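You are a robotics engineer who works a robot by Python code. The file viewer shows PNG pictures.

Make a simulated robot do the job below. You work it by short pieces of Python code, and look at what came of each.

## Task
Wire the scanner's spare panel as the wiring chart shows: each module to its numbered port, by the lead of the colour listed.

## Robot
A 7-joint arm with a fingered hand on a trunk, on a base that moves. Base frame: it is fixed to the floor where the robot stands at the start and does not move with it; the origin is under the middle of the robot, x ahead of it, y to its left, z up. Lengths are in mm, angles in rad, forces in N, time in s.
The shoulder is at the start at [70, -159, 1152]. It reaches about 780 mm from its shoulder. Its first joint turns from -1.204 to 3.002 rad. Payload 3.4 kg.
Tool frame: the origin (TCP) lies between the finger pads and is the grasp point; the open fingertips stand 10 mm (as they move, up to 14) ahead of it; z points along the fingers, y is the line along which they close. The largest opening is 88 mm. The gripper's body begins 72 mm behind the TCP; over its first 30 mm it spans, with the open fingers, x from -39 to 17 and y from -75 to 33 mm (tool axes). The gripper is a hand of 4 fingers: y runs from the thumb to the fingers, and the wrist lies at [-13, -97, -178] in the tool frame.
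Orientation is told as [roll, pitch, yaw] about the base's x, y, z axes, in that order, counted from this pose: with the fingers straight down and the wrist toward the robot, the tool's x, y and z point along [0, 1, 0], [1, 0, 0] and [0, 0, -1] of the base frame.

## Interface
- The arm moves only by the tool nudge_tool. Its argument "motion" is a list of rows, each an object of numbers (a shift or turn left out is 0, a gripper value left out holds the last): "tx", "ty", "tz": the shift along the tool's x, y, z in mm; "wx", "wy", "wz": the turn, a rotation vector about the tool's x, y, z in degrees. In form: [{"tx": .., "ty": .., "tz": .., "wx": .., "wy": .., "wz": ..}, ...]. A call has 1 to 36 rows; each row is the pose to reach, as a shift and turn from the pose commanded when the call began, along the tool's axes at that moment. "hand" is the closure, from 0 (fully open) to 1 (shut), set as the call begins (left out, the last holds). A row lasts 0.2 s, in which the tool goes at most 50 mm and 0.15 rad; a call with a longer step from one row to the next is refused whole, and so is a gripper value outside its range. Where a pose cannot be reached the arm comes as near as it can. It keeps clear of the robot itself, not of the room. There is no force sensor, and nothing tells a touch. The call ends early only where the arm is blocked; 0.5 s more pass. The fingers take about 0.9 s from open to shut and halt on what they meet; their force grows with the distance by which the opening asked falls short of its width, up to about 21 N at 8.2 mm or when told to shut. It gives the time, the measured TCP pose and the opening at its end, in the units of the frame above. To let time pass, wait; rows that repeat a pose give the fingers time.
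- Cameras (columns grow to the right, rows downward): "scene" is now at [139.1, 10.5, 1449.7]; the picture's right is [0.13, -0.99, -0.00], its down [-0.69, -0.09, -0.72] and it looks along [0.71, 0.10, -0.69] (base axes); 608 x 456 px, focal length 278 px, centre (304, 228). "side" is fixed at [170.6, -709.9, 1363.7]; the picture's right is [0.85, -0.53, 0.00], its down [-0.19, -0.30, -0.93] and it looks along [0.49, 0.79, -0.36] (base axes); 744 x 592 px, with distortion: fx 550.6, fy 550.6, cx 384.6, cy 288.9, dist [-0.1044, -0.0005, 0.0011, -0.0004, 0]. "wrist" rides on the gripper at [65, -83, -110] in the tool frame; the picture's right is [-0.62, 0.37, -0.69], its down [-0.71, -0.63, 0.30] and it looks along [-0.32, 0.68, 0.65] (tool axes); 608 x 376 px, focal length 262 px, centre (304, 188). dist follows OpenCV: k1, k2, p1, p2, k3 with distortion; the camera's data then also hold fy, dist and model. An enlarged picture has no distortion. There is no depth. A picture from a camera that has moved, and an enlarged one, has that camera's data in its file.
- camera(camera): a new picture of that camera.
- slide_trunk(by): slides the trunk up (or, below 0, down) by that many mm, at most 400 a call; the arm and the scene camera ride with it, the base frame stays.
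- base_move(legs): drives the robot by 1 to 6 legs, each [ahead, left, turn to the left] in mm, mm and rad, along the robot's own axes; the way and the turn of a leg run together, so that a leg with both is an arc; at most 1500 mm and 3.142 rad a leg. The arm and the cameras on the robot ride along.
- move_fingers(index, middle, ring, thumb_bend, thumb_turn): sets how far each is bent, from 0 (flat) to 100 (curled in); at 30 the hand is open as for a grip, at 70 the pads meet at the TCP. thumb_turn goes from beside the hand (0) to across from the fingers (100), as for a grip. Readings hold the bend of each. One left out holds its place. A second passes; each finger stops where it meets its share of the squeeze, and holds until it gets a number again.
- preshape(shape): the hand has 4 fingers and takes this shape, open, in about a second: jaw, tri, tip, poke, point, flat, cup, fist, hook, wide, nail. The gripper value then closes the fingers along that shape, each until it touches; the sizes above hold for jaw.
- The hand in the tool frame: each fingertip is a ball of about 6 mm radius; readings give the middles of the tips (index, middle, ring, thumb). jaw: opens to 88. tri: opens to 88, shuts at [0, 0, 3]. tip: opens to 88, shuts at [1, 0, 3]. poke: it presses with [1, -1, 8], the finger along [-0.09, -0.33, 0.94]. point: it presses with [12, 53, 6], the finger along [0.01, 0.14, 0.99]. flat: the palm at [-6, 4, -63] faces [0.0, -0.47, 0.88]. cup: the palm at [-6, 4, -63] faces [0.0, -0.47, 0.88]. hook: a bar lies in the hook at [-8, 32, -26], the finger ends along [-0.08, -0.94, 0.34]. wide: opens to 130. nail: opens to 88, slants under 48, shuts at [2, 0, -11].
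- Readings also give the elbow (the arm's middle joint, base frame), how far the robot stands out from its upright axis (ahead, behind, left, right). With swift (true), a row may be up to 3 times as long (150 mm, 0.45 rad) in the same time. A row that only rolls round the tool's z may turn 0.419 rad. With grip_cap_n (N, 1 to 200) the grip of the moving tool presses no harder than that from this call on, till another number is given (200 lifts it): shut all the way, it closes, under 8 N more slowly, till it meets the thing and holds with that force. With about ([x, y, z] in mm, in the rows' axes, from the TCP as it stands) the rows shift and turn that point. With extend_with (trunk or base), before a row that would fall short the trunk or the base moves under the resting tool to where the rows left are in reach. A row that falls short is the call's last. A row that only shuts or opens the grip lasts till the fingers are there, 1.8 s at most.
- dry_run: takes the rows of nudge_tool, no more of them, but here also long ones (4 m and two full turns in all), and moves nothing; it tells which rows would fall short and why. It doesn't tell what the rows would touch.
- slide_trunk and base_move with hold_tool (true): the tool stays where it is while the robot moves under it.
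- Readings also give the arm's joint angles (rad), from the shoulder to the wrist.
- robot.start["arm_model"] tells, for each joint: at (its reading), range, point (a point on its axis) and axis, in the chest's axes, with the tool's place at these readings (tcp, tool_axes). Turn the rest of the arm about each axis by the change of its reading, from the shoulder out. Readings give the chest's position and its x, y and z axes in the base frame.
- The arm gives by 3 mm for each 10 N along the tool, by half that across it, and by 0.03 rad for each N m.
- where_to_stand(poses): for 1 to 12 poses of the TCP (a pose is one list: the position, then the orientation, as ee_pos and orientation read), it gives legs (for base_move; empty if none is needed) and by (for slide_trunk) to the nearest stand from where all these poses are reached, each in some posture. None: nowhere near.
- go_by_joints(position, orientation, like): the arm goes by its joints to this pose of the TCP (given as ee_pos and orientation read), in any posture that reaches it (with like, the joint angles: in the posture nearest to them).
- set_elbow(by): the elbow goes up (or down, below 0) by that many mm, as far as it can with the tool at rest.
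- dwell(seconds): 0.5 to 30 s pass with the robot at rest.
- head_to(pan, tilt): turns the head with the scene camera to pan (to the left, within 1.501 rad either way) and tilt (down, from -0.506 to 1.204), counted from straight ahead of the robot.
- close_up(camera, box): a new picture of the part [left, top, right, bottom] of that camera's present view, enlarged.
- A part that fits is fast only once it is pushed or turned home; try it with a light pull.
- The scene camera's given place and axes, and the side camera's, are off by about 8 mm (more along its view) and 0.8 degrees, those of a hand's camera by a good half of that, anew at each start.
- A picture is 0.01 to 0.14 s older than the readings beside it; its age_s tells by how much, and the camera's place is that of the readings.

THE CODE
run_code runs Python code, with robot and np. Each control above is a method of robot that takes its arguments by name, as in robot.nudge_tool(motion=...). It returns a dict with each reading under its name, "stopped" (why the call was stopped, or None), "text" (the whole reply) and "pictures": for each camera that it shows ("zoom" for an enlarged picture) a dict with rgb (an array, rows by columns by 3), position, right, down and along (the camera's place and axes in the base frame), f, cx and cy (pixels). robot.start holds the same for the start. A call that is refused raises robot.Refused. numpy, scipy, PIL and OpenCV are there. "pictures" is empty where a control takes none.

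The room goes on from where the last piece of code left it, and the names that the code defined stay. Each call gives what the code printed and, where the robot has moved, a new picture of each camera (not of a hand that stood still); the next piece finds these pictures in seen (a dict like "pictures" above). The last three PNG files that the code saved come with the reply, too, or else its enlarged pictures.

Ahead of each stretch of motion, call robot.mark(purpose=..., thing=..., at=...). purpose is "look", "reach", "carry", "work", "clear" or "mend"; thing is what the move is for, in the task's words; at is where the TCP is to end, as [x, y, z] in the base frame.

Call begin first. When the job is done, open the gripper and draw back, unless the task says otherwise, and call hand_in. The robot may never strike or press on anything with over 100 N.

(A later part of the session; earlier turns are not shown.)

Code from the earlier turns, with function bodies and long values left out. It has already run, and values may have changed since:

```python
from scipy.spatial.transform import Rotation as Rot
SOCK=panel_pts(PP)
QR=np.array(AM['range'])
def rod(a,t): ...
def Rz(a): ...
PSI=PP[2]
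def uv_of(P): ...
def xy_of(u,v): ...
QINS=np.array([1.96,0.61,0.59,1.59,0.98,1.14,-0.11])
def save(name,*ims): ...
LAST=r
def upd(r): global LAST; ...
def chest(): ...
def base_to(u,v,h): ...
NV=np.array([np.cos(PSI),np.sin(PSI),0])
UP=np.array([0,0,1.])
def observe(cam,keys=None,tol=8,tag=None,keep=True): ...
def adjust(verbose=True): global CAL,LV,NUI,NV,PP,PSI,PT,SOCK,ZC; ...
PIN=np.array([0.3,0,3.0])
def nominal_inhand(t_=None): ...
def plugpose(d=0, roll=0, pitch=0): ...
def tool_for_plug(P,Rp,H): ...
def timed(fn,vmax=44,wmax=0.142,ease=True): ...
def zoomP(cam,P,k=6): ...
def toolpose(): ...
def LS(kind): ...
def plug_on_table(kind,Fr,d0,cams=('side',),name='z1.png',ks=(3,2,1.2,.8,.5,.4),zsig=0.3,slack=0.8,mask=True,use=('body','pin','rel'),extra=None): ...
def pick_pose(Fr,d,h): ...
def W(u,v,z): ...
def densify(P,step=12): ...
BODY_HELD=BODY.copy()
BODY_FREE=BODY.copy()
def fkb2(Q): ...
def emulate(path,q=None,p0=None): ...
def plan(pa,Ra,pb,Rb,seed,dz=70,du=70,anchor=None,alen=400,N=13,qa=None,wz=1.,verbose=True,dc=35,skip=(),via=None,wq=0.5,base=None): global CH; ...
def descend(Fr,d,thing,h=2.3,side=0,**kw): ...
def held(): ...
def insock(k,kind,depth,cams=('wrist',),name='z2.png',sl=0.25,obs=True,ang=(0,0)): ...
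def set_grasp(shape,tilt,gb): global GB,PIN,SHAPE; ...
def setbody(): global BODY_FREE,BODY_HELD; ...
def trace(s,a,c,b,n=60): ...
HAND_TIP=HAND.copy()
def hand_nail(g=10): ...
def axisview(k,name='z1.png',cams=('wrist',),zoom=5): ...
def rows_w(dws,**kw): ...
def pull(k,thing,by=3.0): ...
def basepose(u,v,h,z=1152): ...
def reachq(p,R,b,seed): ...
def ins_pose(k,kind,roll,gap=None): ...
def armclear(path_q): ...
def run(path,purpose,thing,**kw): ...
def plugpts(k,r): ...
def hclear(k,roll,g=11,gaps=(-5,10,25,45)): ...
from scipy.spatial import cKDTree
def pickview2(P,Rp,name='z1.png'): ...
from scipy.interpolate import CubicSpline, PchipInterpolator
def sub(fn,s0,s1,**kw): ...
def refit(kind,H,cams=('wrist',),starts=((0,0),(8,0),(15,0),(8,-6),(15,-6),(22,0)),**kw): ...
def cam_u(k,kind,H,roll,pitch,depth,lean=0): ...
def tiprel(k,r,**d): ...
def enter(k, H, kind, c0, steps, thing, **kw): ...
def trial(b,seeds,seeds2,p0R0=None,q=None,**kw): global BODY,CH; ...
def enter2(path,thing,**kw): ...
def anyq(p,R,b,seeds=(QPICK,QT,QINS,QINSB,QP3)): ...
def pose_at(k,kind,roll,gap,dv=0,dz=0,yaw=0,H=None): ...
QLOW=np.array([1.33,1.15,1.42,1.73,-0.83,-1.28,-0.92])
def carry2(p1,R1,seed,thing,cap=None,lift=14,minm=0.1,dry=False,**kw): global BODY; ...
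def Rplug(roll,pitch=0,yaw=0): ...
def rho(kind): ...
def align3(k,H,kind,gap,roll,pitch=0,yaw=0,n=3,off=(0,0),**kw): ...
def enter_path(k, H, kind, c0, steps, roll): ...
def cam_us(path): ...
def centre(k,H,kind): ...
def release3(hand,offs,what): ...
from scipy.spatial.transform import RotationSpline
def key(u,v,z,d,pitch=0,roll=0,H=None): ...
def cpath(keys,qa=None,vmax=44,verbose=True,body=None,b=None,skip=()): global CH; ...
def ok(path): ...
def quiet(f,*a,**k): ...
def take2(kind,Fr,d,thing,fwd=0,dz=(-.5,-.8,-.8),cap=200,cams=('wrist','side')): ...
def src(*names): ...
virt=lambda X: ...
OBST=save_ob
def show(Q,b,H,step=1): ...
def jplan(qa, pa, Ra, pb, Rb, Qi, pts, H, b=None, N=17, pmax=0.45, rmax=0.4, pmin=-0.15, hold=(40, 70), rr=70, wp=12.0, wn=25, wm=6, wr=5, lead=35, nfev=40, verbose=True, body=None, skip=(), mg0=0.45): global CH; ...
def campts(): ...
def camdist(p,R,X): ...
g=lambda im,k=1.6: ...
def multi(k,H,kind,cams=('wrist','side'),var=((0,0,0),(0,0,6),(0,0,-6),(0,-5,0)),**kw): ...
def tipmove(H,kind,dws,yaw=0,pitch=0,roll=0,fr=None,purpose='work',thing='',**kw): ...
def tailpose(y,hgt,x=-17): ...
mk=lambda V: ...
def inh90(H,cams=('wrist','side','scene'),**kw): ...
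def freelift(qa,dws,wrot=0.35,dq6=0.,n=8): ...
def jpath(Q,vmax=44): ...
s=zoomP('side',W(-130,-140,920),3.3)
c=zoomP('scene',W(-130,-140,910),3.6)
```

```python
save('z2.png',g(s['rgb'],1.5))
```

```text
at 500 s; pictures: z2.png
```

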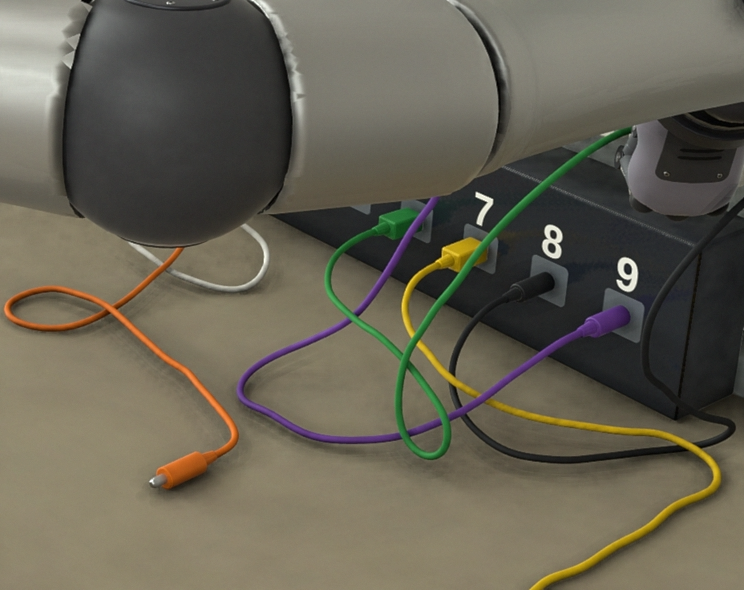

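```python
Xg=trace(s,[(380,230),(345,250),(328,278),(340,303),(375,335),(410,368),(435,400),(447,435),(440,456),(420,453),(402,425),(402,385),(420,335),(455,280),(500,225),(560,175),(630,130)],c,[(166,145),(172,180),(200,208),(240,226),(290,238),(350,246),(400,260),(422,277),(410,296),(380,297),(370,280),(380,245),(405,200),(430,150),(455,90),(478,35),(483,0)])
OBST['green']=np.concatenate([Xg,densify(np.array([Xg[-1],SOCK['M7']-NV*38]),6)]); print(uv_of(Xg[-1]),Xg[-1][2])
p0,R0=toolpose(); B=plugpose(); pin=p0+R0@PIN
HO=HAND_TIP.copy(); HO[0,1]=26; HO[1,1]=-26; HO[2,1]=32; HO[3,1]=-33
def nearH(p,R,Hd):
    X=p+Hd[:,:3]@R.T; out={}
    for n,O in OBST.items():
        d=cKDTree(O).query(X)[0]-Hd[:,3]-2.5; i=d.argmin()
        if d[i]<15: out[n]=(int(d[i].round()),tuple(int(x) for x in Hd[i]))
    return out
seq=[((1,0,0),0,0),((1,0,2),-1,0),((-2,-4,8),-4,-2),((-9,-16,14),-7,-5),((-22,-24,32),-8,-10),((-45,-24,62),-6,-18)]
rel_=[]
for dw,yw,ro in seq:
    R=Rz(np.radians(yw))@rod(NV,np.radians(ro))@R0; rel_.append((pin+B@np.array(dw,float)-R@PIN,R)); print(dw,nearH(*rel_[-1],HO))
set_grasp('nail',35,19.5); setbody(); HAND=hand_nail(16)
for bb in ((-715,215,.5),(-700,230,.5),(-690,240,.55)):
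    b=basepose(*bb,z=1155); pp,RR=pick_pose(W(-372,546,ZC),PSI+np.radians(197),2); pq,Rq=pick_pose(W(-358,503,ZC),PSI+np.radians(197),2); p5,R5=ins_pose('P5','fat',35); m2,Rm2=ins_pose('M2','fat',0)
    print(bb,[(round(m_,2),q_.round(2)) for m_,q_ in (reachq(pp,RR,b,QLOW),reachq(pq,Rq,b,QLOW),reachq(p5,R5,b,QINS),reachq(m2,Rm2,b,QINS))])
set_grasp('tip',48,19); setbody()
```

```text
[(-34, -54, 898), (-74, -61, 893), (-102, -93, 886), (-135, -125, 908), (-137, -165, 900), (-148, -202, 898), (-149, -225, 876), (-154, -201, 866), (-145, -189, 896), (-137, -195, 930), (-124, -204, 959), (-107, -214, 987), (-84, -226, 1009), (-60, -236, 1025)]
[ -47.18  -239.431] 1031.882724509383
(1, 0, 0) {'black': (-4, (3, 15, -78, 15)), 'plugs': (11, (0, -26, 3, 8)), 'green': (5, (-24, -3, -33, 9))}
(1, 0, 2) {'black': (-3, (3, 15, -78, 15)), 'plugs': (9, (0, 26, 3, 7)), 'green': (5, (-24, -3, -33, 9))}
(-2, -4, 8) {'black': (1, (3, 15, -78, 15)), 'plugs': (5, (0, 26, 3, 7)), 'green': (5, (-24, 20, -31, 9))}
(-9, -16, 14) {'black': (8, (3, 15, -78, 15)), 'plugs': (8, (0, 26, 3, 7)), 'green': (15, (0, 26, 3, 7))}
(-22, -24, 32) {}
(-45, -24, 62) {}
(-715, 215, 0.5) [(np.float64(0.5), array([ 1.37,  0.1 ,  1.27,  0.82, -0.56, -1.12, -0.82])), (np.float64(0.67), array([ 1.4 ,  0.26,  1.25,  1.01, -0.56, -1.08, -0.84])), (np.float64(0.99), array([ 1.98,  1.35,  0.75,  1.36,  1.34,  0.83, -0.54])), (np.float64(0.67), array([ 2.21,  0.57,  0.43,  1.35,  1.47,  1.34, -0.27]))]
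(-700, 230, 0.5) [(np.float64(0.6), array([ 1.38,  0.19,  1.27,  1.02, -0.6 , -1.03, -0.77])), (np.float64(0.75), array([ 1.41,  0.35,  1.24,  1.17, -0.6 , -1.01, -0.79])), (np.float64(0.98), array([ 1.99,  1.44,  0.79,  1.43,  1.27,  0.87, -0.55])), (np.float64(0.66), array([ 2.28,  0.62,  0.4 ,  1.47,  1.43,  1.34, -0.23]))]
(-690, 240, 0.55) [(np.float64(0.73), array([ 1.4 ,  0.33,  1.26,  1.19, -0.63, -0.95, -0.72])), (np.float64(0.87), array([ 1.42,  0.47,  1.24,  1.32, -0.63, -0.94, -0.75])), (np.float64(0.96), array([ 1.97,  1.6 ,  0.88,  1.48,  1.2 ,  0.93, -0.6 ])), (np.float64(0.59), array([ 2.37,  0.74,  0.34,  1.57,  1.37,  1.37, -0.2 ]))]
at 500 s; pictures: none, as the robot has not moved
```

```python
more=[((-75,-18,92),0,-27),((-105,-5,112),8,-35),((-125,6,120),14,-40),((-131,10,122),16,-42)]
full=list(rel_)
for dw,yw,ro in more:
    R=Rz(np.radians(yw))@rod(NV,np.radians(ro))@R0; full.append((pin+B@np.array(dw,float)-R@PIN,R))
full=full[:1]+full
print([round(np.degrees(Rot.from_matrix(a[1].T@b[1]).magnitude()),1) for a,b in zip(full,full[1:])],[round(np.linalg.norm(a[0]-b[0])) for a,b in zip(full,full[1:])])
cs_=[(p0,R0)]+full[:5]; rest=timed(lambda t:(lambda S,k:(CubicSpline(S,np.array([x[0] for x in k]))(t),RotationSpline(S,Rot.from_matrix([x[1] for x in k]))(t).as_matrix()))(np.linspace(0,1,len(full[4:])),full[4:]))
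pth=full[:5]+rest; E=emulate(pth); print(len(pth),E[-1].round(2),np.minimum(E-QR[:,0],QR[:,1]-E).min(0).round(2),cam_us(pth),[nearH(p,R,HO) for p,R in pth])
B4=(-720,215,0.5)
if ok(pth):
    run(pth,'clear','green lead plug in CONSOLE',hand=0.56)
    print(uv_of(toolpose()[0]),toolpose()[0][2])
```

```text
[np.float64(0.0), np.float64(1.0), np.float64(3.6), np.float64(4.2), np.float64(5.1), np.float64(8.2), np.float64(10.8), np.float64(11.3), np.float64(7.8), np.float64(2.8)] [0, 2, 8, 15, 24, 38, 43, 38, 24, 7]
14 [ 1.38  1.85  2.24  1.76  1.64  1.53 -0.95] [1.59 0.71 0.33 0.75 0.54 0.47 1.88] [ -16.6  -16.6  -18.9  -28.6  -41.8  -45.9  -59.3  -73.8  -87.1 -100.8 -115.5 -127.4 -136.3 -138.3] [{'black': (-4, (3, 15, -78, 15)), 'plugs': (11, (0, -26, 3, 8)), 'green': (5, (-24, -3, -33, 9))}, {'black': (-4, (3, 15, -78, 15)), 'plugs': (11, (0, -26, 3, 8)), 'green': (5, (-24, -3, -33, 9))}, {'black': (-3, (3, 15, -78, 15)), 'plugs': (9, (0, 26, 3, 7)), 'green': (5, (-24, -3, -33, 9))}, {'black': (1, (3, 15, -78, 15)), 'plugs': (5, (0, 26, 3, 7)), 'green': (5, (-24, 20, -31, 9))}, {'black': (8, (3, 15, -78, 15)), 'plugs': (8, (0, 26, 3, 7)), 'green': (15, (0, 26, 3, 7))}, {'black': (8, (2, 28, -50, 9)), 'plugs': (12, (0, 26, 3, 7))}, {}, {}, {}, {}, {}, {}, {}, {}]
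t 504.6 pos [774.1, -138.6, 1157.8] ori [0.656, 0.768, -1.291] gap 39.0 q [1.44, 1.827, 2.21, 1.77, 1.614, 1.564, -0.937] elbow [429.7, -289.8, 1180.2] chest [195.0, 73.0, 1155.8] tips [-0.2, 24.8, 3.2] [1.2, -25.3, 2.1]  ["joints allow a turn about the tool's z of: [0.698, -1.745]"]
   err [1.12 4.07 2.74] [-0.14 -0.21  0.04]
[-150.079 -231.264] 1156.668214978898
at 505 s; pictures: scene, wrist, side
```

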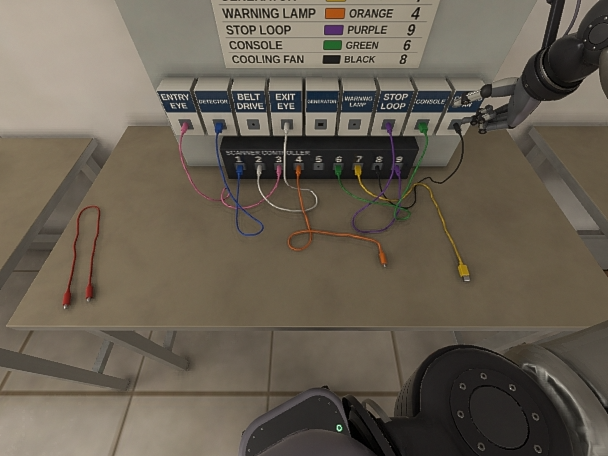

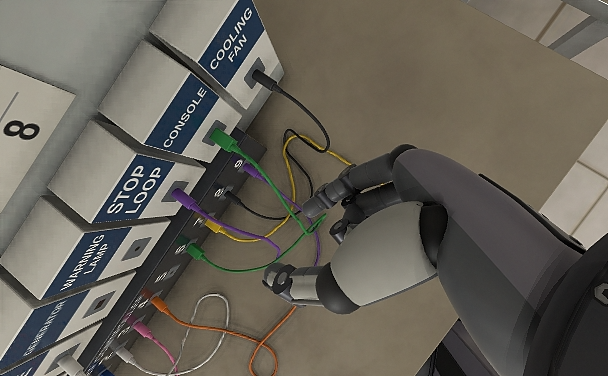

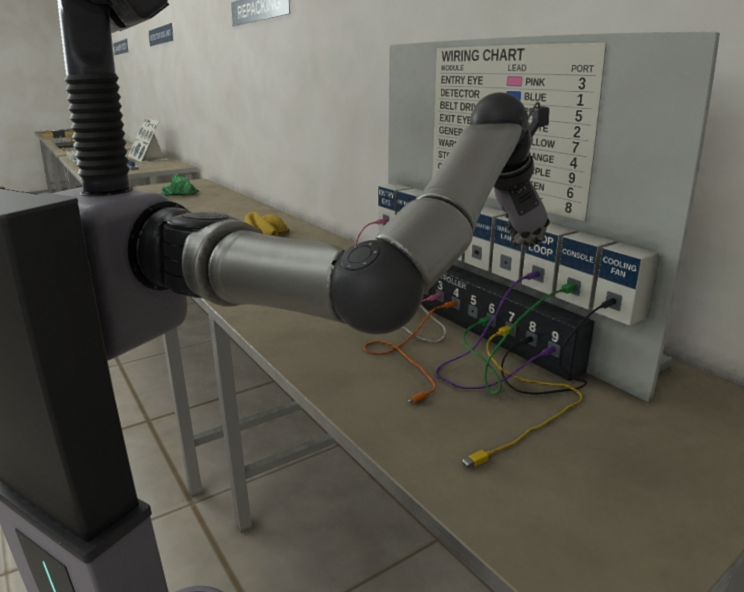

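```python
wv=zoomP('wrist',W(-100,-200,875),3); cv_=zoomP('scene',W(-100,-200,875),5); save('z2.png',g(wv['rgb'],1.5),g(cv_['rgb'],1.4))
p0,R0=toolpose(); c,A=chest(); T=Rz(PSI+B4[2]-np.arctan2(A[1,0],A[0,0]))
robot.mark(purpose='reach',thing='red lead plug',at=(np.r_[xy_of(*B4[:2]),c[2]]+T@(p0-c)).tolist())
upd(robot.preshape(shape='nail')); set_grasp('nail',35,19.5); setbody(); HAND=hand_nail(16)
base_to(*B4); observe('scene',tol=8); adjust(False)
Fb,db=plug_on_table('fat',W(-372,546,ZC),PSI+np.radians(199),cams=('side','scene'),name='z1.png',ks=(6,4,3,2,1.2,.8,.5),mask=False)
```

```text
base [-720.735  215.554] 0.4982219377939219 [175.0, 270.2, 0.563] [420.0, 252.0, 266.0, 534.0]
t 507.4 pos [765.6, 81.2, 1157.9] ori [0.656, 0.769, -1.242] gap 86.1 q [1.44, 1.826, 2.211, 1.768, 1.614, 1.564, -0.937] elbow [425.4, -87.2, 1181.3] chest [175.5, 267.8, 1156.8] tips [0.4, 48.3, 2.1] [-0.1, -50.6, 0.8]  
scene507.4 saw ['M2', 'M4', 'P5', 'M5']
plug [499.36 614.3  855.33] uv [-376.  541.] deg 202.9 scale 0.011 slack [-0.6  0.1] sd [0.19 0.64 0.24 0.  ] rms 0.63 145
at 507 s; pictures: scene, wrist, side, z2.png, z1.png
```

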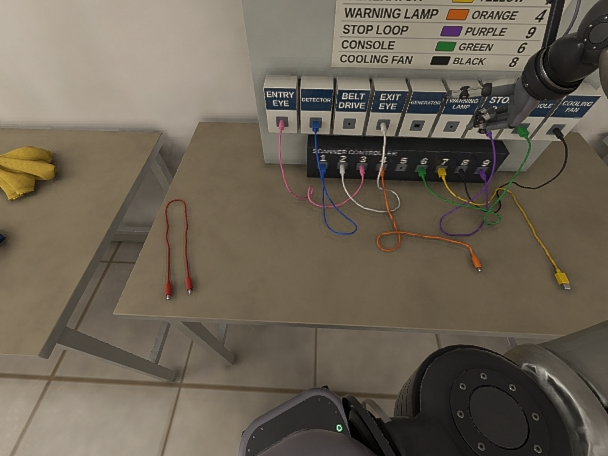

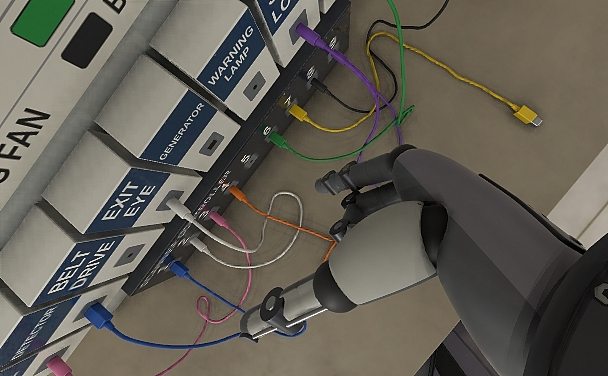

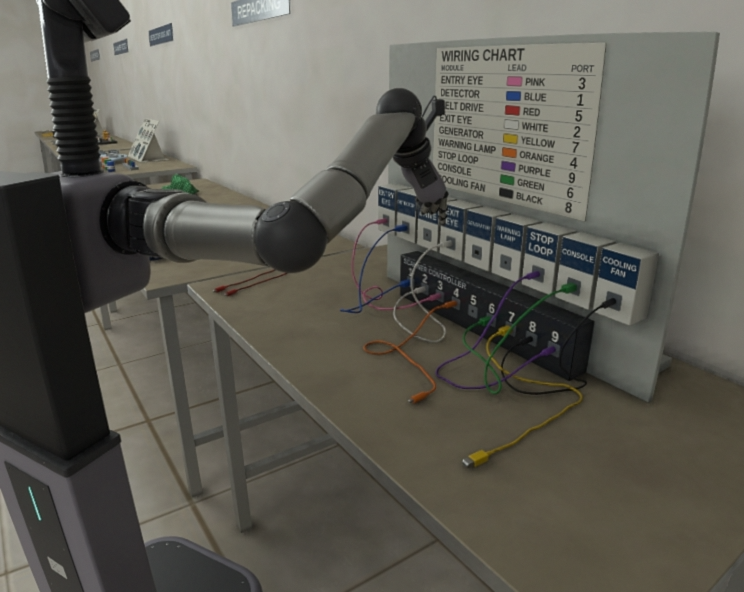

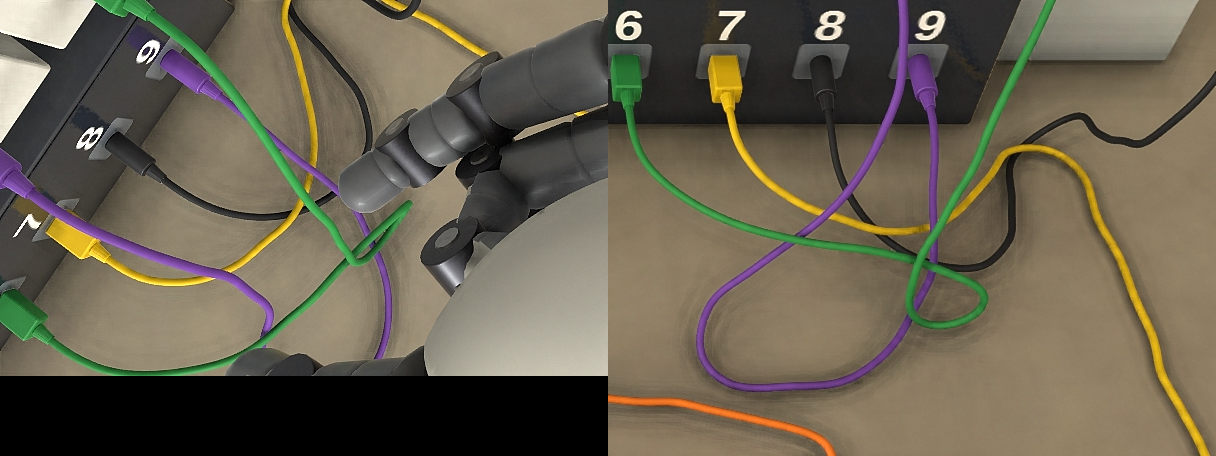

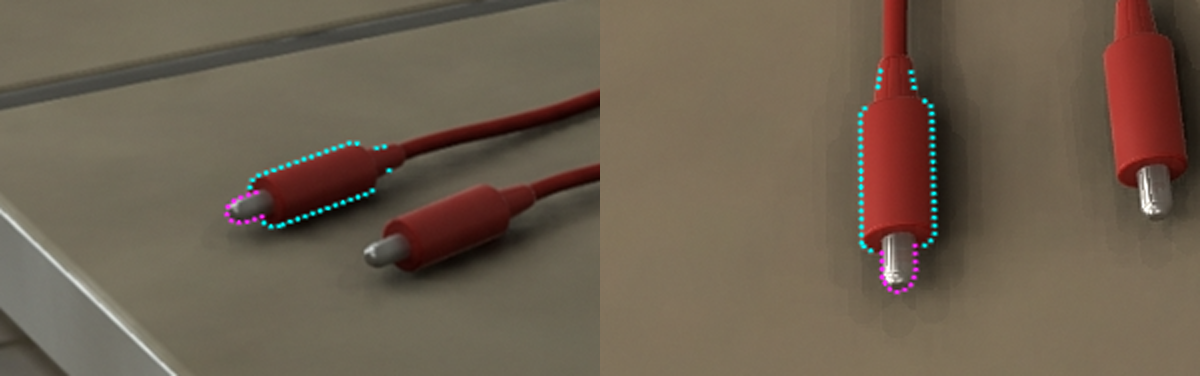

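```python
BODY=BODY_FREE; p0,R0=toolpose(); p1,R1=pick_pose(Fb,db,26)
path=plan(p0,R0,p1,R1,QLOW,dz=110,dc=40); E=plan.em
print(np.minimum(E-QR[:,0],QR[:,1]-E).min(0).round(2),plan.clear[2].round()); armclear(E); show(E,chest(),nominal_inhand(),3); print(ok(path))
```

```text
rows 28 cost 15.7 q end [ 1.43  0.11  1.23  0.85 -0.51 -1.15 -0.83] emulated [ 1.43  0.11  1.23  0.85 -0.51 -1.15 -0.83] min margin 0.27 min clear z 24 u 108 lead 87
   0 [-142.    3.] 1154.0 dir [0.95 0.3  0.05] clear z 285 u 131 lead 168 
   4 [-129.  157.] 1124.0 dir [0.75 0.55 0.37] clear z 256 u 110 lead 99 
   8 [-151.  302.] 1097.0 dir [0.28 0.74 0.61] clear z 223 u 119 lead 88 
   12 [-199.  411.] 1073.0 dir [-0.27  0.72  0.63] clear z 186 u 149 lead 94 
   16 [-254.  480.] 1048.0 dir [-0.73  0.46  0.5 ] clear z 157 u 176 lead 109 
   20 [-305.  521.] 1011.0 dir [-0.97  0.08  0.23] clear z 150 u 148 lead 88 
   24 [-349.  544.] 931.0 dir [-0.95 -0.3   0.02] clear z 81 u 159 lead 147 
   27 [-362.  546.] 871.0 dir [-0.92 -0.39  0.  ] clear z 24 u 174 lead 172 
[1.47 0.51 0.37 0.27 1.27 0.48 2.08] [168. 147. 120. 103.  99. 108.  97.  88.  88.  88.  87.  93.  94. 102. 114. 114. 109. 100.  91.  87.  88.  96. 110. 128. 147. 160. 168. 172.]
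arm clear of leads [266. 213. 185. 154. 133. 114.  95. 100. 143. 160.] min 90 of panel min 149
   [-142.    3.] 1154.0 d 14 pitch 2 roll 42 [ 1.43  1.83  2.19  1.8   1.6   1.52 -0.93] elbow [-492. -154.] 1180.0 wrist [-254.  -50.] 1315.0 sv 0.34
   [-130.  115.] 1132.0 d 26 pitch 16 roll 32 [ 1.38  1.75  2.1   2.1   1.32  1.21 -0.75] elbow [-471. -146.] 1176.0 wrist [-272.   52.] 1262.0 sv 0.38
   [-136.  234.] 1109.0 d 47 pitch 30 roll 22 [ 1.29  1.6   1.98  2.24  0.87  0.87 -0.59] elbow [-433. -126.] 1163.0 wrist [-285.  125.] 1193.0 sv 0.29
   [-162.  333.] 1091.0 d 75 pitch 39 roll 7 [ 1.19  1.41  1.9   2.2   0.45  0.58 -0.53] elbow [-394.  -96.] 1140.0 wrist [-282.  176.] 1136.0 sv 0.21
   [-199.  411.] 1073.0 d 106 pitch 39 roll -9 [ 1.12  1.21  1.87  2.06  0.17  0.27 -0.61] elbow [-362.  -56.] 1111.0 wrist [-265.  221.] 1095.0 sv 0.16
   [-240.  466.] 1055.0 d 135 pitch 33 roll -23 [ 1.16  1.02  1.78  1.85  0.03 -0.11 -0.75] elbow [-338.  -11.] 1095.0 wrist [-238.  263.] 1066.0 sv 0.21
   [-280.  503.] 1032.0 d 159 pitch 22 roll -28 [ 1.31  0.82  1.62  1.61 -0.13 -0.48 -0.79] elbow [-316.   45.] 1103.0 wrist [-210.  315.] 1059.0 sv 0.36
   [-316.  528.] 999.0 d 177 pitch 9 roll -22 [ 1.45  0.59  1.47  1.37 -0.3  -0.79 -0.79] elbow [-305.  112.] 1124.0 wrist [-197.  380.] 1069.0 sv 0.32
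   [-349.  544.] 931.0 d 193 pitch 1 roll -8 [ 1.49  0.28  1.32  1.06 -0.45 -1.06 -0.8 ] elbow [-318.  197.] 1128.0 wrist [-209.  459.] 1051.0 sv 0.25
   [-362.  546.] 871.0 d 199 pitch 0 roll 0 [ 1.43  0.11  1.23  0.85 -0.51 -1.15 -0.83] elbow [-339.  240.] 1108.0 wrist [-224.  492.] 1010.0 sv 0.20
True
at 507 s; pictures: scene, wrist, side
```

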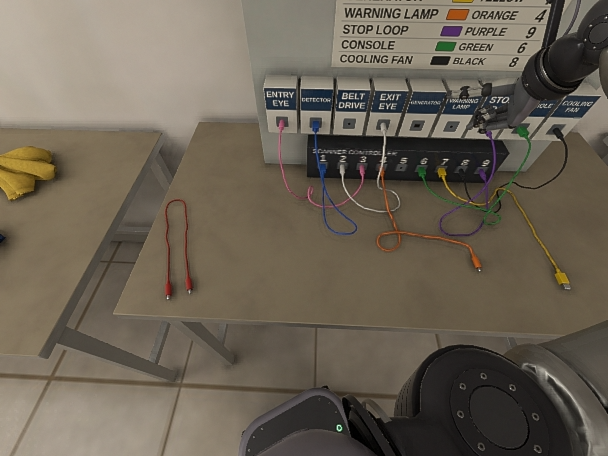

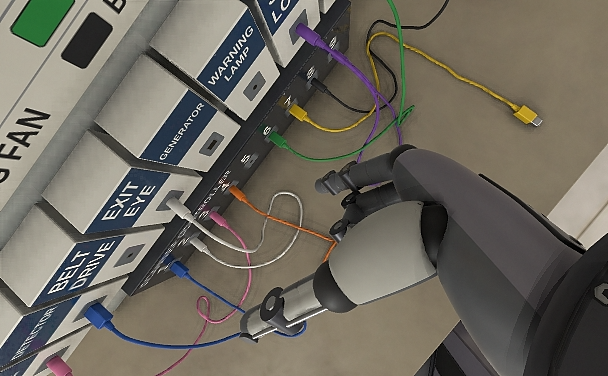

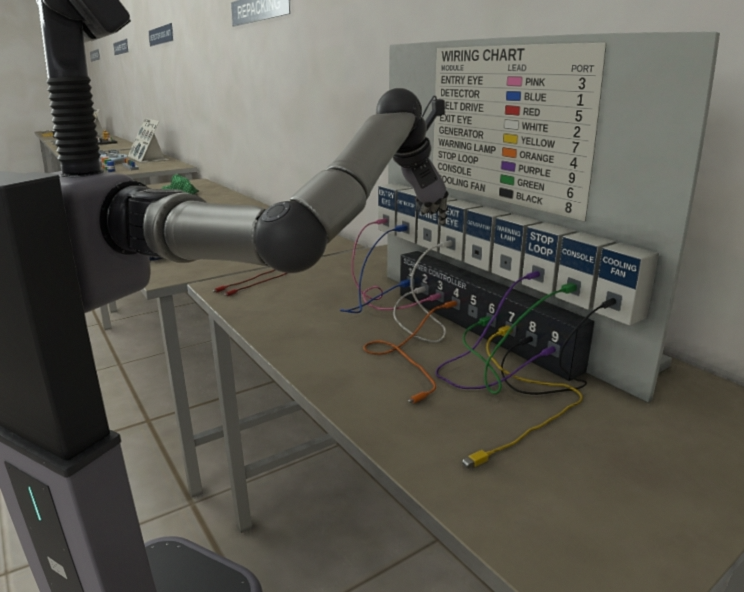

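```python
run(path,'reach','red lead plug',hand=0.79)
Fb,db=plug_on_table('fat',Fb,db,cams=('wrist','side','scene'),name='z1.png',slack=2.0)
p,R=toolpose(); tp=np.array(LAST['fingertips']); print([((p+R@t-Fb)@Rz(db)).round(1) for t in (tp[0],tp[3],PIN)])
```

```text
t 514.3 pos [513.6, 619.5, 872.8] ori [0.608, 0.001, 1.973] gap 19.3 q [1.45, 0.11, 1.206, 0.871, -0.485, -1.14, -0.834] elbow [557.0, 314.1, 1111.0] chest [176.9, 269.1, 1155.1] tips [1.8, 14.6, -11.3] [0.5, -16.6, -12.3]  ["joints allow a turn about the tool's z of: [1.571, -0.175]"]
   err [ 0.81 -0.48  1.35] [ 0.01 -0.17  0.13]
plug [499.15 613.54 855.46] uv [-376.  540.] deg 203.0 scale 0.012 slack [-0.05 -0.08 -1.13 -0.23] sd [0.11 0.14 0.28 0.  ] rms 0.65 197
[array([-18.1, -14.1,  27.3]), array([-19.7,  17.1,  27.4]), array([-18. ,   0.5,  27. ])]
at 514 s; pictures: scene, wrist, side, z1.png
```

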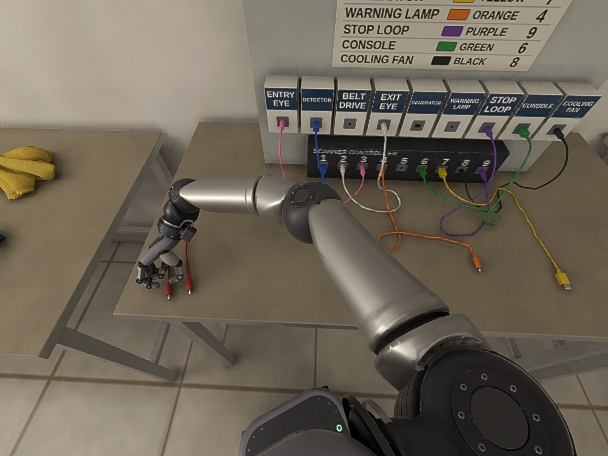

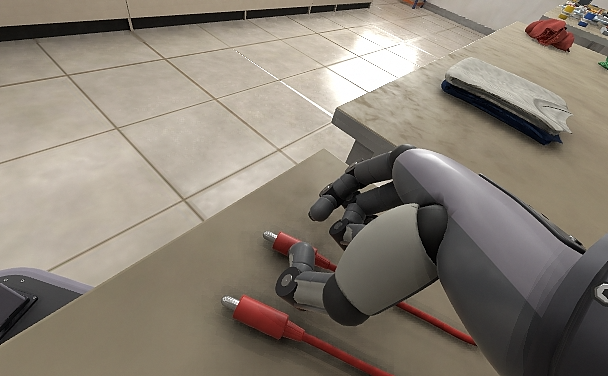

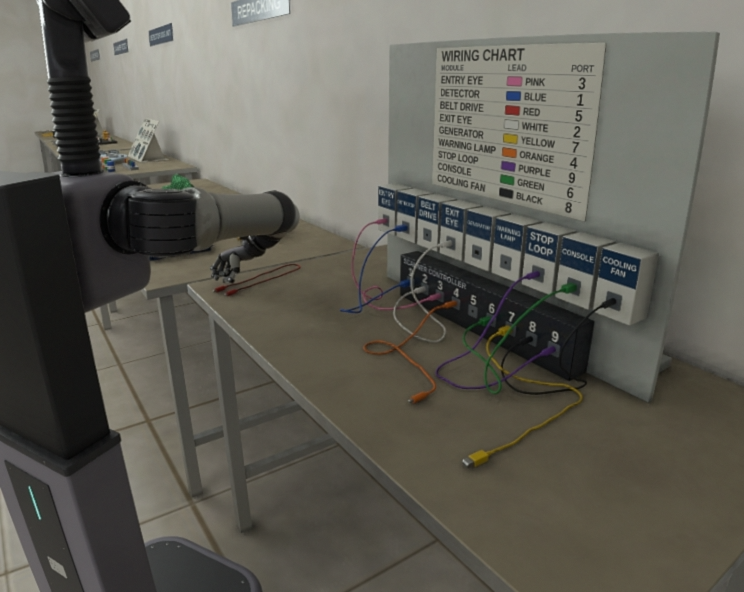

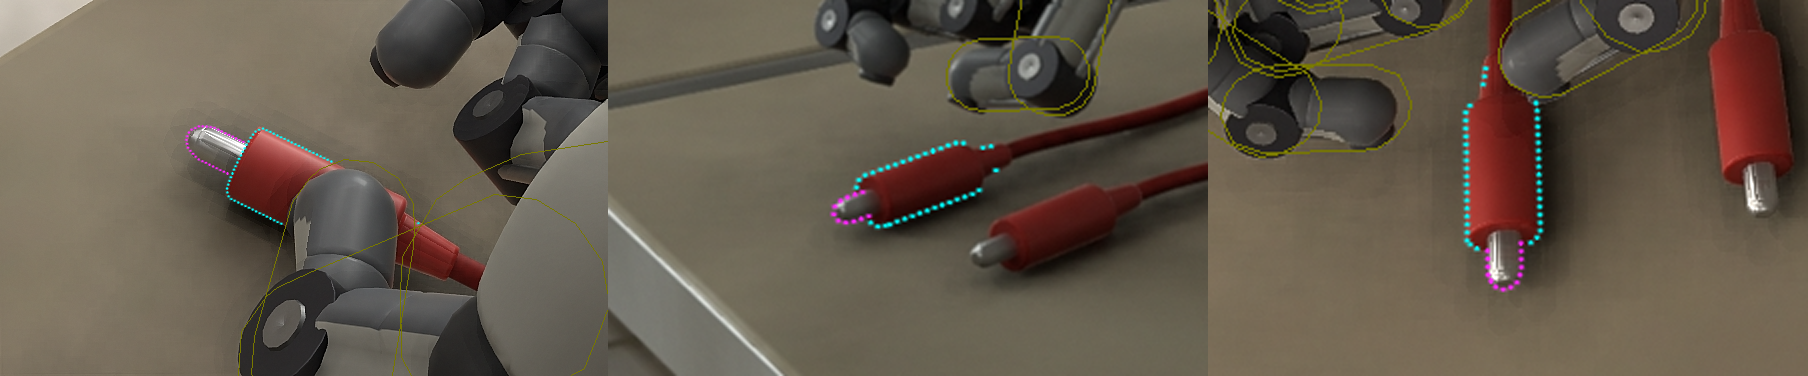

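```python
descend(Fb,db,'red lead plug',h=1.2,side=1.2,hand=0.80)
Fb,db=plug_on_table('fat',Fb,db,cams=('wrist','side','scene'),name='z2.png',slack=2.0); print(pickview2(Fb,Rz(db)))
```

```text
t 515.6 pos [513.7, 622.4, 846.8] ori [0.607, -0.002, 1.972] gap 19.3 q [1.388, 0.056, 1.199, 0.752, -0.482, -1.162, -0.892] elbow [546.1, 325.2, 1094.7] chest [176.8, 269.1, 1155.1] tips [1.8, 14.6, -11.3] [0.5, -16.6, -12.3]  ["joints allow a turn about the tool's z of: [1.571, -0.175]"]
   err [1.6  2.06 0.13] [ 0.19 -0.16 -0.01]
   cam err [1.1  2.36 0.27]
plug [499.05 616.44 855.69] uv [-376.  543.] deg 199.7 scale 0.015 slack [ 1.79 -1.31  0.89 -0.77] sd [0.13 0.16 0.27 0.  ] rms 1.01 221
index,thumb in plug [-19.6 -16.    1.6] [-23.   15.1   1.6]
[-21.28   -0.433   1.601]
at 516 s; pictures: scene, wrist, side, z2.png, z1.png
```

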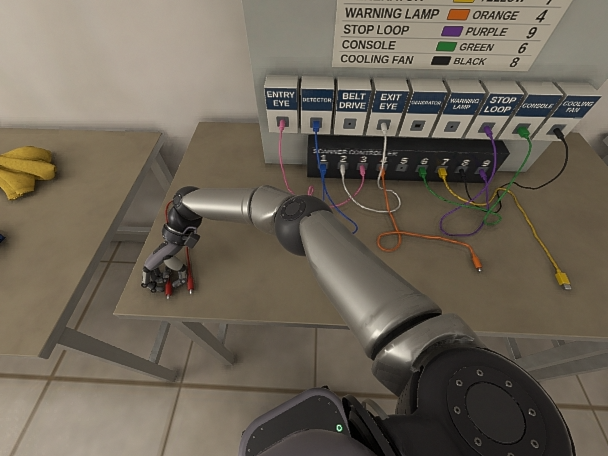

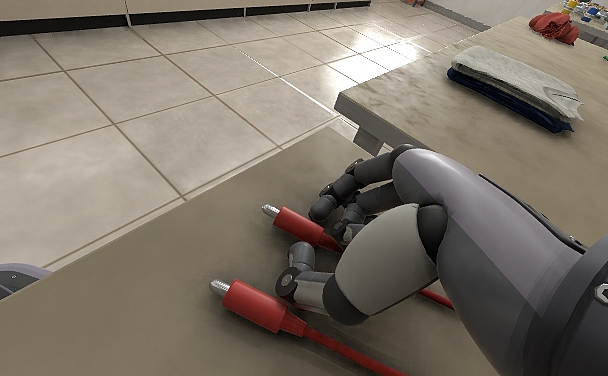

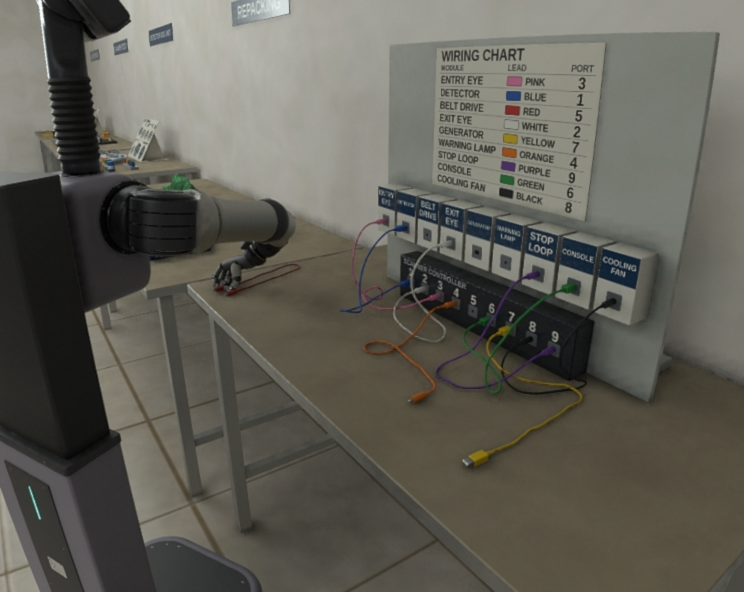

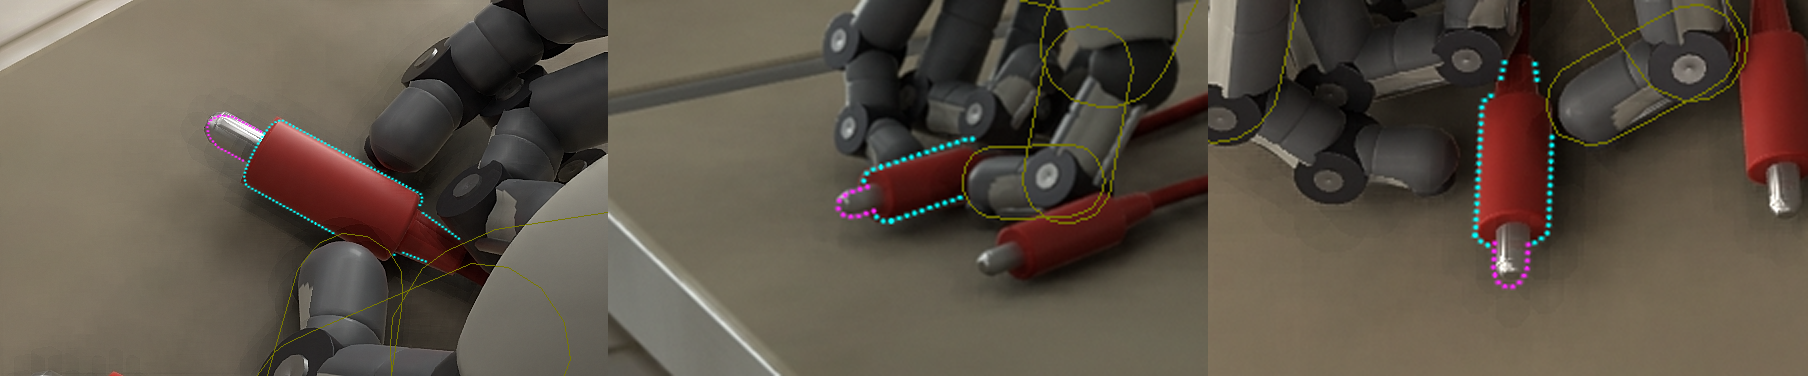

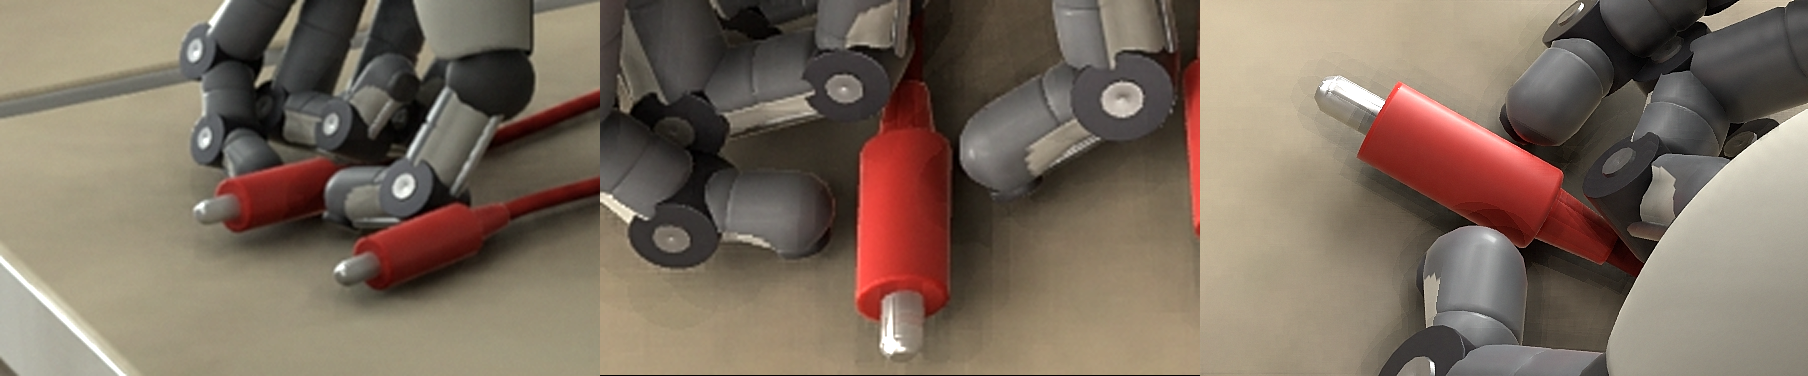

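```python
H=take2('fat',Fb,db,'red lead plug',fwd=2.4,dz=(-0.2,-0.2,0.1),cap=8,cams=('wrist','side','scene')); print(held())
```

```text
t 516.9 pos [513.3, 621.5, 847.4] ori [0.607, -0.002, 1.972] gap 7.9 q [1.391, 0.066, 1.197, 0.777, -0.483, -1.148, -0.888] elbow [546.1, 326.3, 1096.6] chest [176.7, 269.1, 1155.1] tips [3.3, 8.3, -11.2] [1.1, -12.2, -10.7]  ["joints allow a turn about the tool's z of: [1.571, -0.175]"]
   err [ 2.35 -0.39  0.36] [ 0.07 -0.02 -0.03]
inhand [19.04 -2.88 -0.29] roll,pitch,yaw [-0.3 -3.8  0.6] index,thumb in plug [-19.2 -11.    1.1] [-20.6   9.5  -0.4] slack [ 0.41  0.52  0.51 -0.01] sd [0.1  0.14 0.18] [0.6 0.3 0.2] rms 0.68 210 dims [26.13  5.91  9.43  2.68]
True
at 517 s; pictures: scene, wrist, side, z3.png
```

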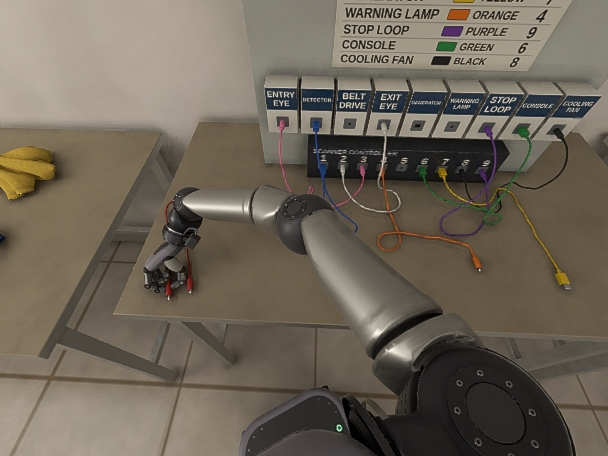

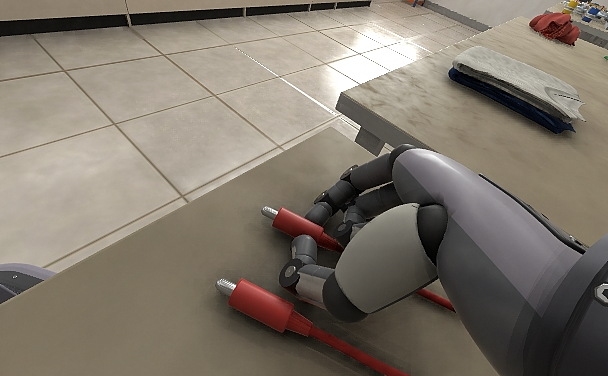

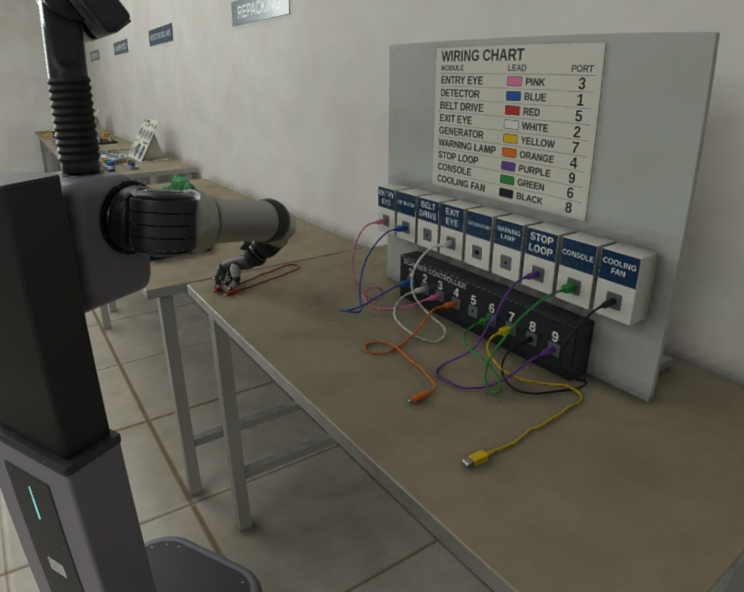

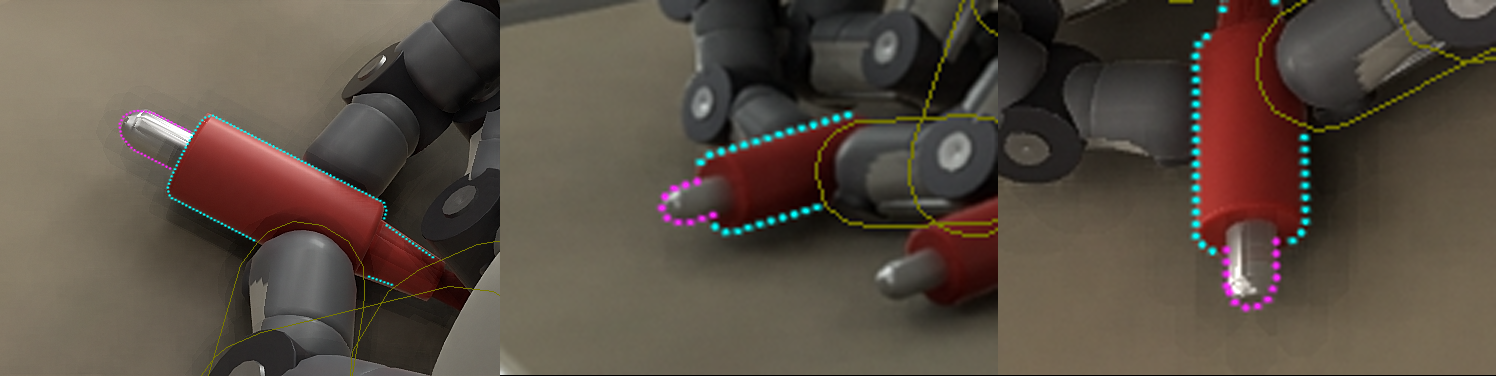

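```python
for ro in (20,30,40,50): print(ro,hclear('P5',ro))
BODY=BODY_HELD; p0,R0=toolpose(); qa=np.array(LAST['joint angles']); u0,v0=uv_of(p0+R0@PIN)
Hn=nominal_inhand(); p1,R1=tool_for_plug(SOCK['P5']-NV*22-Rplug(38)[:,0]*LS('fat'),Rplug(38),Hn); qb=reachq(p1,R1,chest(),QINS)[1]; print(qb)
k1=[(p0,R0),key(u0+3,v0-2,890,198,0,0,H),key(-335,505,1030,190,5,-3,H),key(-340,410,1115,180,14,-8,H),key(-375,250,1120,176,22,-12,H)]
quiet(cpath,k1); E1=cpath.em; print(E1[-1].round(2))
Qi=[qa]+list(E1[1::2])+[E1[-1],[1.76,2.06,1.36,1.95,-0.13,-1.55,-0.55],[1.72,2.13,1.38,1.44,-0.21,-1.41,-0.5],[1.6,2.13,1.2,1.9,-0.1,-0.05,-0.29],[1.6,1.85,1.15,1.9,.7,.7,-.45],qb]
path=jplan(qa,p0,R0,p1,R1,Qi,[W(-345,535,1000),W(-335,430,1125),W(-385,200,1120),W(-380,-140,1105),W(-180,-10,1050)],H,wp=6,lead=60,pmax=.5,rmax=.62,N=25,nfev=50,rr=60)
```

```text
20 {'plugs': (-1, -5, (2, 38, -32)), 'white': (9, -5, (-13, -62, -130)), 'orange': (24, 25, (1, -30, -17)), 'green': (3, 10, (2, 38, -32))}
30 {'plugs': (-3, -5, (2, 38, -32)), 'white': (17, 45, (1, -11, -12)), 'orange': (29, 25, (1, -30, -17)), 'green': (0, 10, (2, 38, -32))}
40 {'plugs': (0, -5, (2, 32, -42)), 'white': (18, 45, (2, 11, -10)), 'green': (1, -5, (2, 32, -42))}
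50 {'plugs': (1, -5, (2, 32, -42)), 'white': (14, 25, (-23, 22, -30)), 'green': (-1, -5, (2, 27, -52))}
[ 1.982  1.523  0.844  1.543  1.228  0.898 -0.504]
[ 2.04  1.56  1.21  2.1  -0.37 -1.2  -0.3 ]
rows 39 cost 25.8 len 1293 q end [ 1.11  1.53  1.76  1.54  1.2   0.93 -0.52] em [ 1.03  1.53  1.84  1.54  1.2   0.93 -0.52] margin 0.30 sv 0.18 head 152 panel 15 lead 17
   0 [-359.  548.] 867.0 d 199 pitch 4 roll -1 [ 1.4   0.1   1.21  0.83 -0.47 -1.14 -0.88] head 172 lead 143
   3 [-349.  534.] 982.0 d 196 pitch 9 roll -17 [ 1.49  0.38  1.38  1.17 -0.32 -1.06 -0.85] head 206 lead 121
   6 [-340.  461.] 1089.0 d 193 pitch 15 roll -31 [ 1.51  0.77  1.54  1.55 -0.15 -1.01 -0.84] head 237 lead 107
   9 [-356.  339.] 1124.0 d 193 pitch 20 roll -37 [ 1.46  1.22  1.61  1.89 -0.01 -1.08 -0.88] head 194 lead 129
   12 [-381.  210.] 1120.0 d 189 pitch 25 roll -36 [ 1.41  1.7   1.58  2.08  0.04 -1.3  -0.92] head 152 lead 143
   15 [-384.   76.] 1114.0 d 174 pitch 28 roll -31 [ 1.37  2.12  1.54  1.99  0.04 -1.58 -0.91] head 183 lead 175
   18 [-354.  -46.] 1100.0 d 147 pitch 28 roll -24 [ 1.33  2.27  1.5   1.64  0.02 -1.67 -0.88] head 213 lead 205
   21 [-257.  -60.] 1071.0 d 124 pitch 28 roll -17 [ 1.31  2.13  1.49  1.48  0.04 -1.36 -0.8 ] head 225 lead 136
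   24 [-188.  -17.] 1048.0 d 97 pitch 28 roll -11 [ 1.27  2.15  1.5   1.76  0.1  -0.7  -0.7 ] head 224 lead 106
   27 [-156.   -8.] 1021.0 d 70 pitch 29 roll -3 [ 1.21  2.15  1.52  1.97  0.19 -0.15 -0.57] head 223 lead 86
   30 [-137.   -7.] 1000.0 d 42 pitch 27 roll 8 [ 1.11  2.09  1.61  2.09  0.39  0.33 -0.41] head 227 lead 71
   33 [-107.   -5.] 966.0 d 17 pitch 20 roll 23 [ 1.02  1.9   1.75  2.    0.75  0.65 -0.36] head 241 lead 58
   36 [-60.  -2.] 911.0 d 359 pitch 7 roll 35 [ 1.01  1.6   1.82  1.65  1.1   0.87 -0.44] head 253 lead 20
   38 [-51.  -2.] 901.0 d 358 pitch 3 roll 37 [ 1.03  1.53  1.84  1.54  1.2   0.93 -0.52] head 254 lead 17
at 517 s; pictures: none, as the robot has not moved
```

```python
fn=jplan.fn; ss=np.linspace(0,1,201); PP_=np.array([uv_of(fn(t)[0]+fn(t)[1]@PIN) for t in ss]); i=np.argmin(PP_[:,1]); s1=ss[i]; print(s1,PP_[i])
pth=[(p0+UP*3,R0)]+sub(fn,0,s1); print(len(pth),[int((p-p0)[2]) for p,R in pth[:5]])
if ok(pth): run(pth,'carry','red lead plug',grip_cap_n=14)
print(held(),uv_of(toolpose()[0]))
s=zoomP('side',W(-280,150,900),2.2); c=zoomP('scene',W(-280,130,880),2.0)
save('z2.png',g(s['rgb'],1.3)); save('z3.png',g(c['rgb'],1.3))
if held(): H=refit('fat',H,cams=('wrist',),name='z1.png')
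```

```text
0.51 [-298.897  -88.784]
24 [3, 10, 38, 80, 122]
t 523.2 pos [612.0, -1.6, 1075.6] ori [1.052, -0.335, 0.602] gap 5.7 q [1.325, 2.183, 1.492, 1.424, 0.003, -1.567, -0.843] elbow [334.2, -105.6, 1185.2] chest [175.9, 266.3, 1156.8] tips [2.9, 8.6, -10.0] [3.3, -11.1, -12.1]  ["joints allow a turn about the tool's z of: [2.967, -0.698]"]
   err [-0.43 -0.48 -0.  ] [-0.27 -0.01 -0.25]
True [-303.122  -82.164]
(0, 0) inhand [19.66 -3.07 -0.74] roll,pitch,yaw [-0.1 -6.3  1.1] index,thumb in plug [-19.4 -11.3   0.1] [-19.6   8.4   2.1] 0.54 89
(8, 0) inhand [19.73 -3.19 -0.89] roll,pitch,yaw [-0.2 -6.5  1.3] index,thumb in plug [-19.4 -11.4  -0.1] [-19.6   8.3   2. ] 0.53 89
(15, 0) inhand [19.99 -3.7  -1.6 ] roll,pitch,yaw [ -0.6 -10.1   3.7] index,thumb in plug [-19.8 -11.    0.4] [-19.    8.7   2.5] 0.55 95
(8, -6) inhand [19.67 -3.06 -0.71] roll,pitch,yaw [-0.9 -5.7  0.7] index,thumb in plug [-19.3 -11.4  -0.3] [-19.7   8.3   2.1] 0.54 88
(15, -6) inhand [18.57  2.48 -0.96] roll,pitch,yaw [  0.7  -6.6 -13.4] index,thumb in plug [-16.2 -10.2   0.5] [-21.4   8.8   2.6] 0.66 92
(22, 0) inhand [19.78 -3.34 -1.09] roll,pitch,yaw [-0.5 -7.3  1.8] index,thumb in plug [-19.5 -11.3  -0. ] [-19.5   8.4   2.1] 0.56 88
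inhand [19.86 -3.52 -1.35] roll,pitch,yaw [-0.3 -9.   3. ] index,thumb in plug [-19.7 -11.1   0.3] [-19.2   8.6   2.4] slack [] sd [0.25 0.39 0.52] [0.6 0.9 0.7] rms 0.55 96 dims [26.05  5.87  9.41  2.69]
at 523 s; pictures: scene, wrist, side, z2.png, z3.png, z1.png
```

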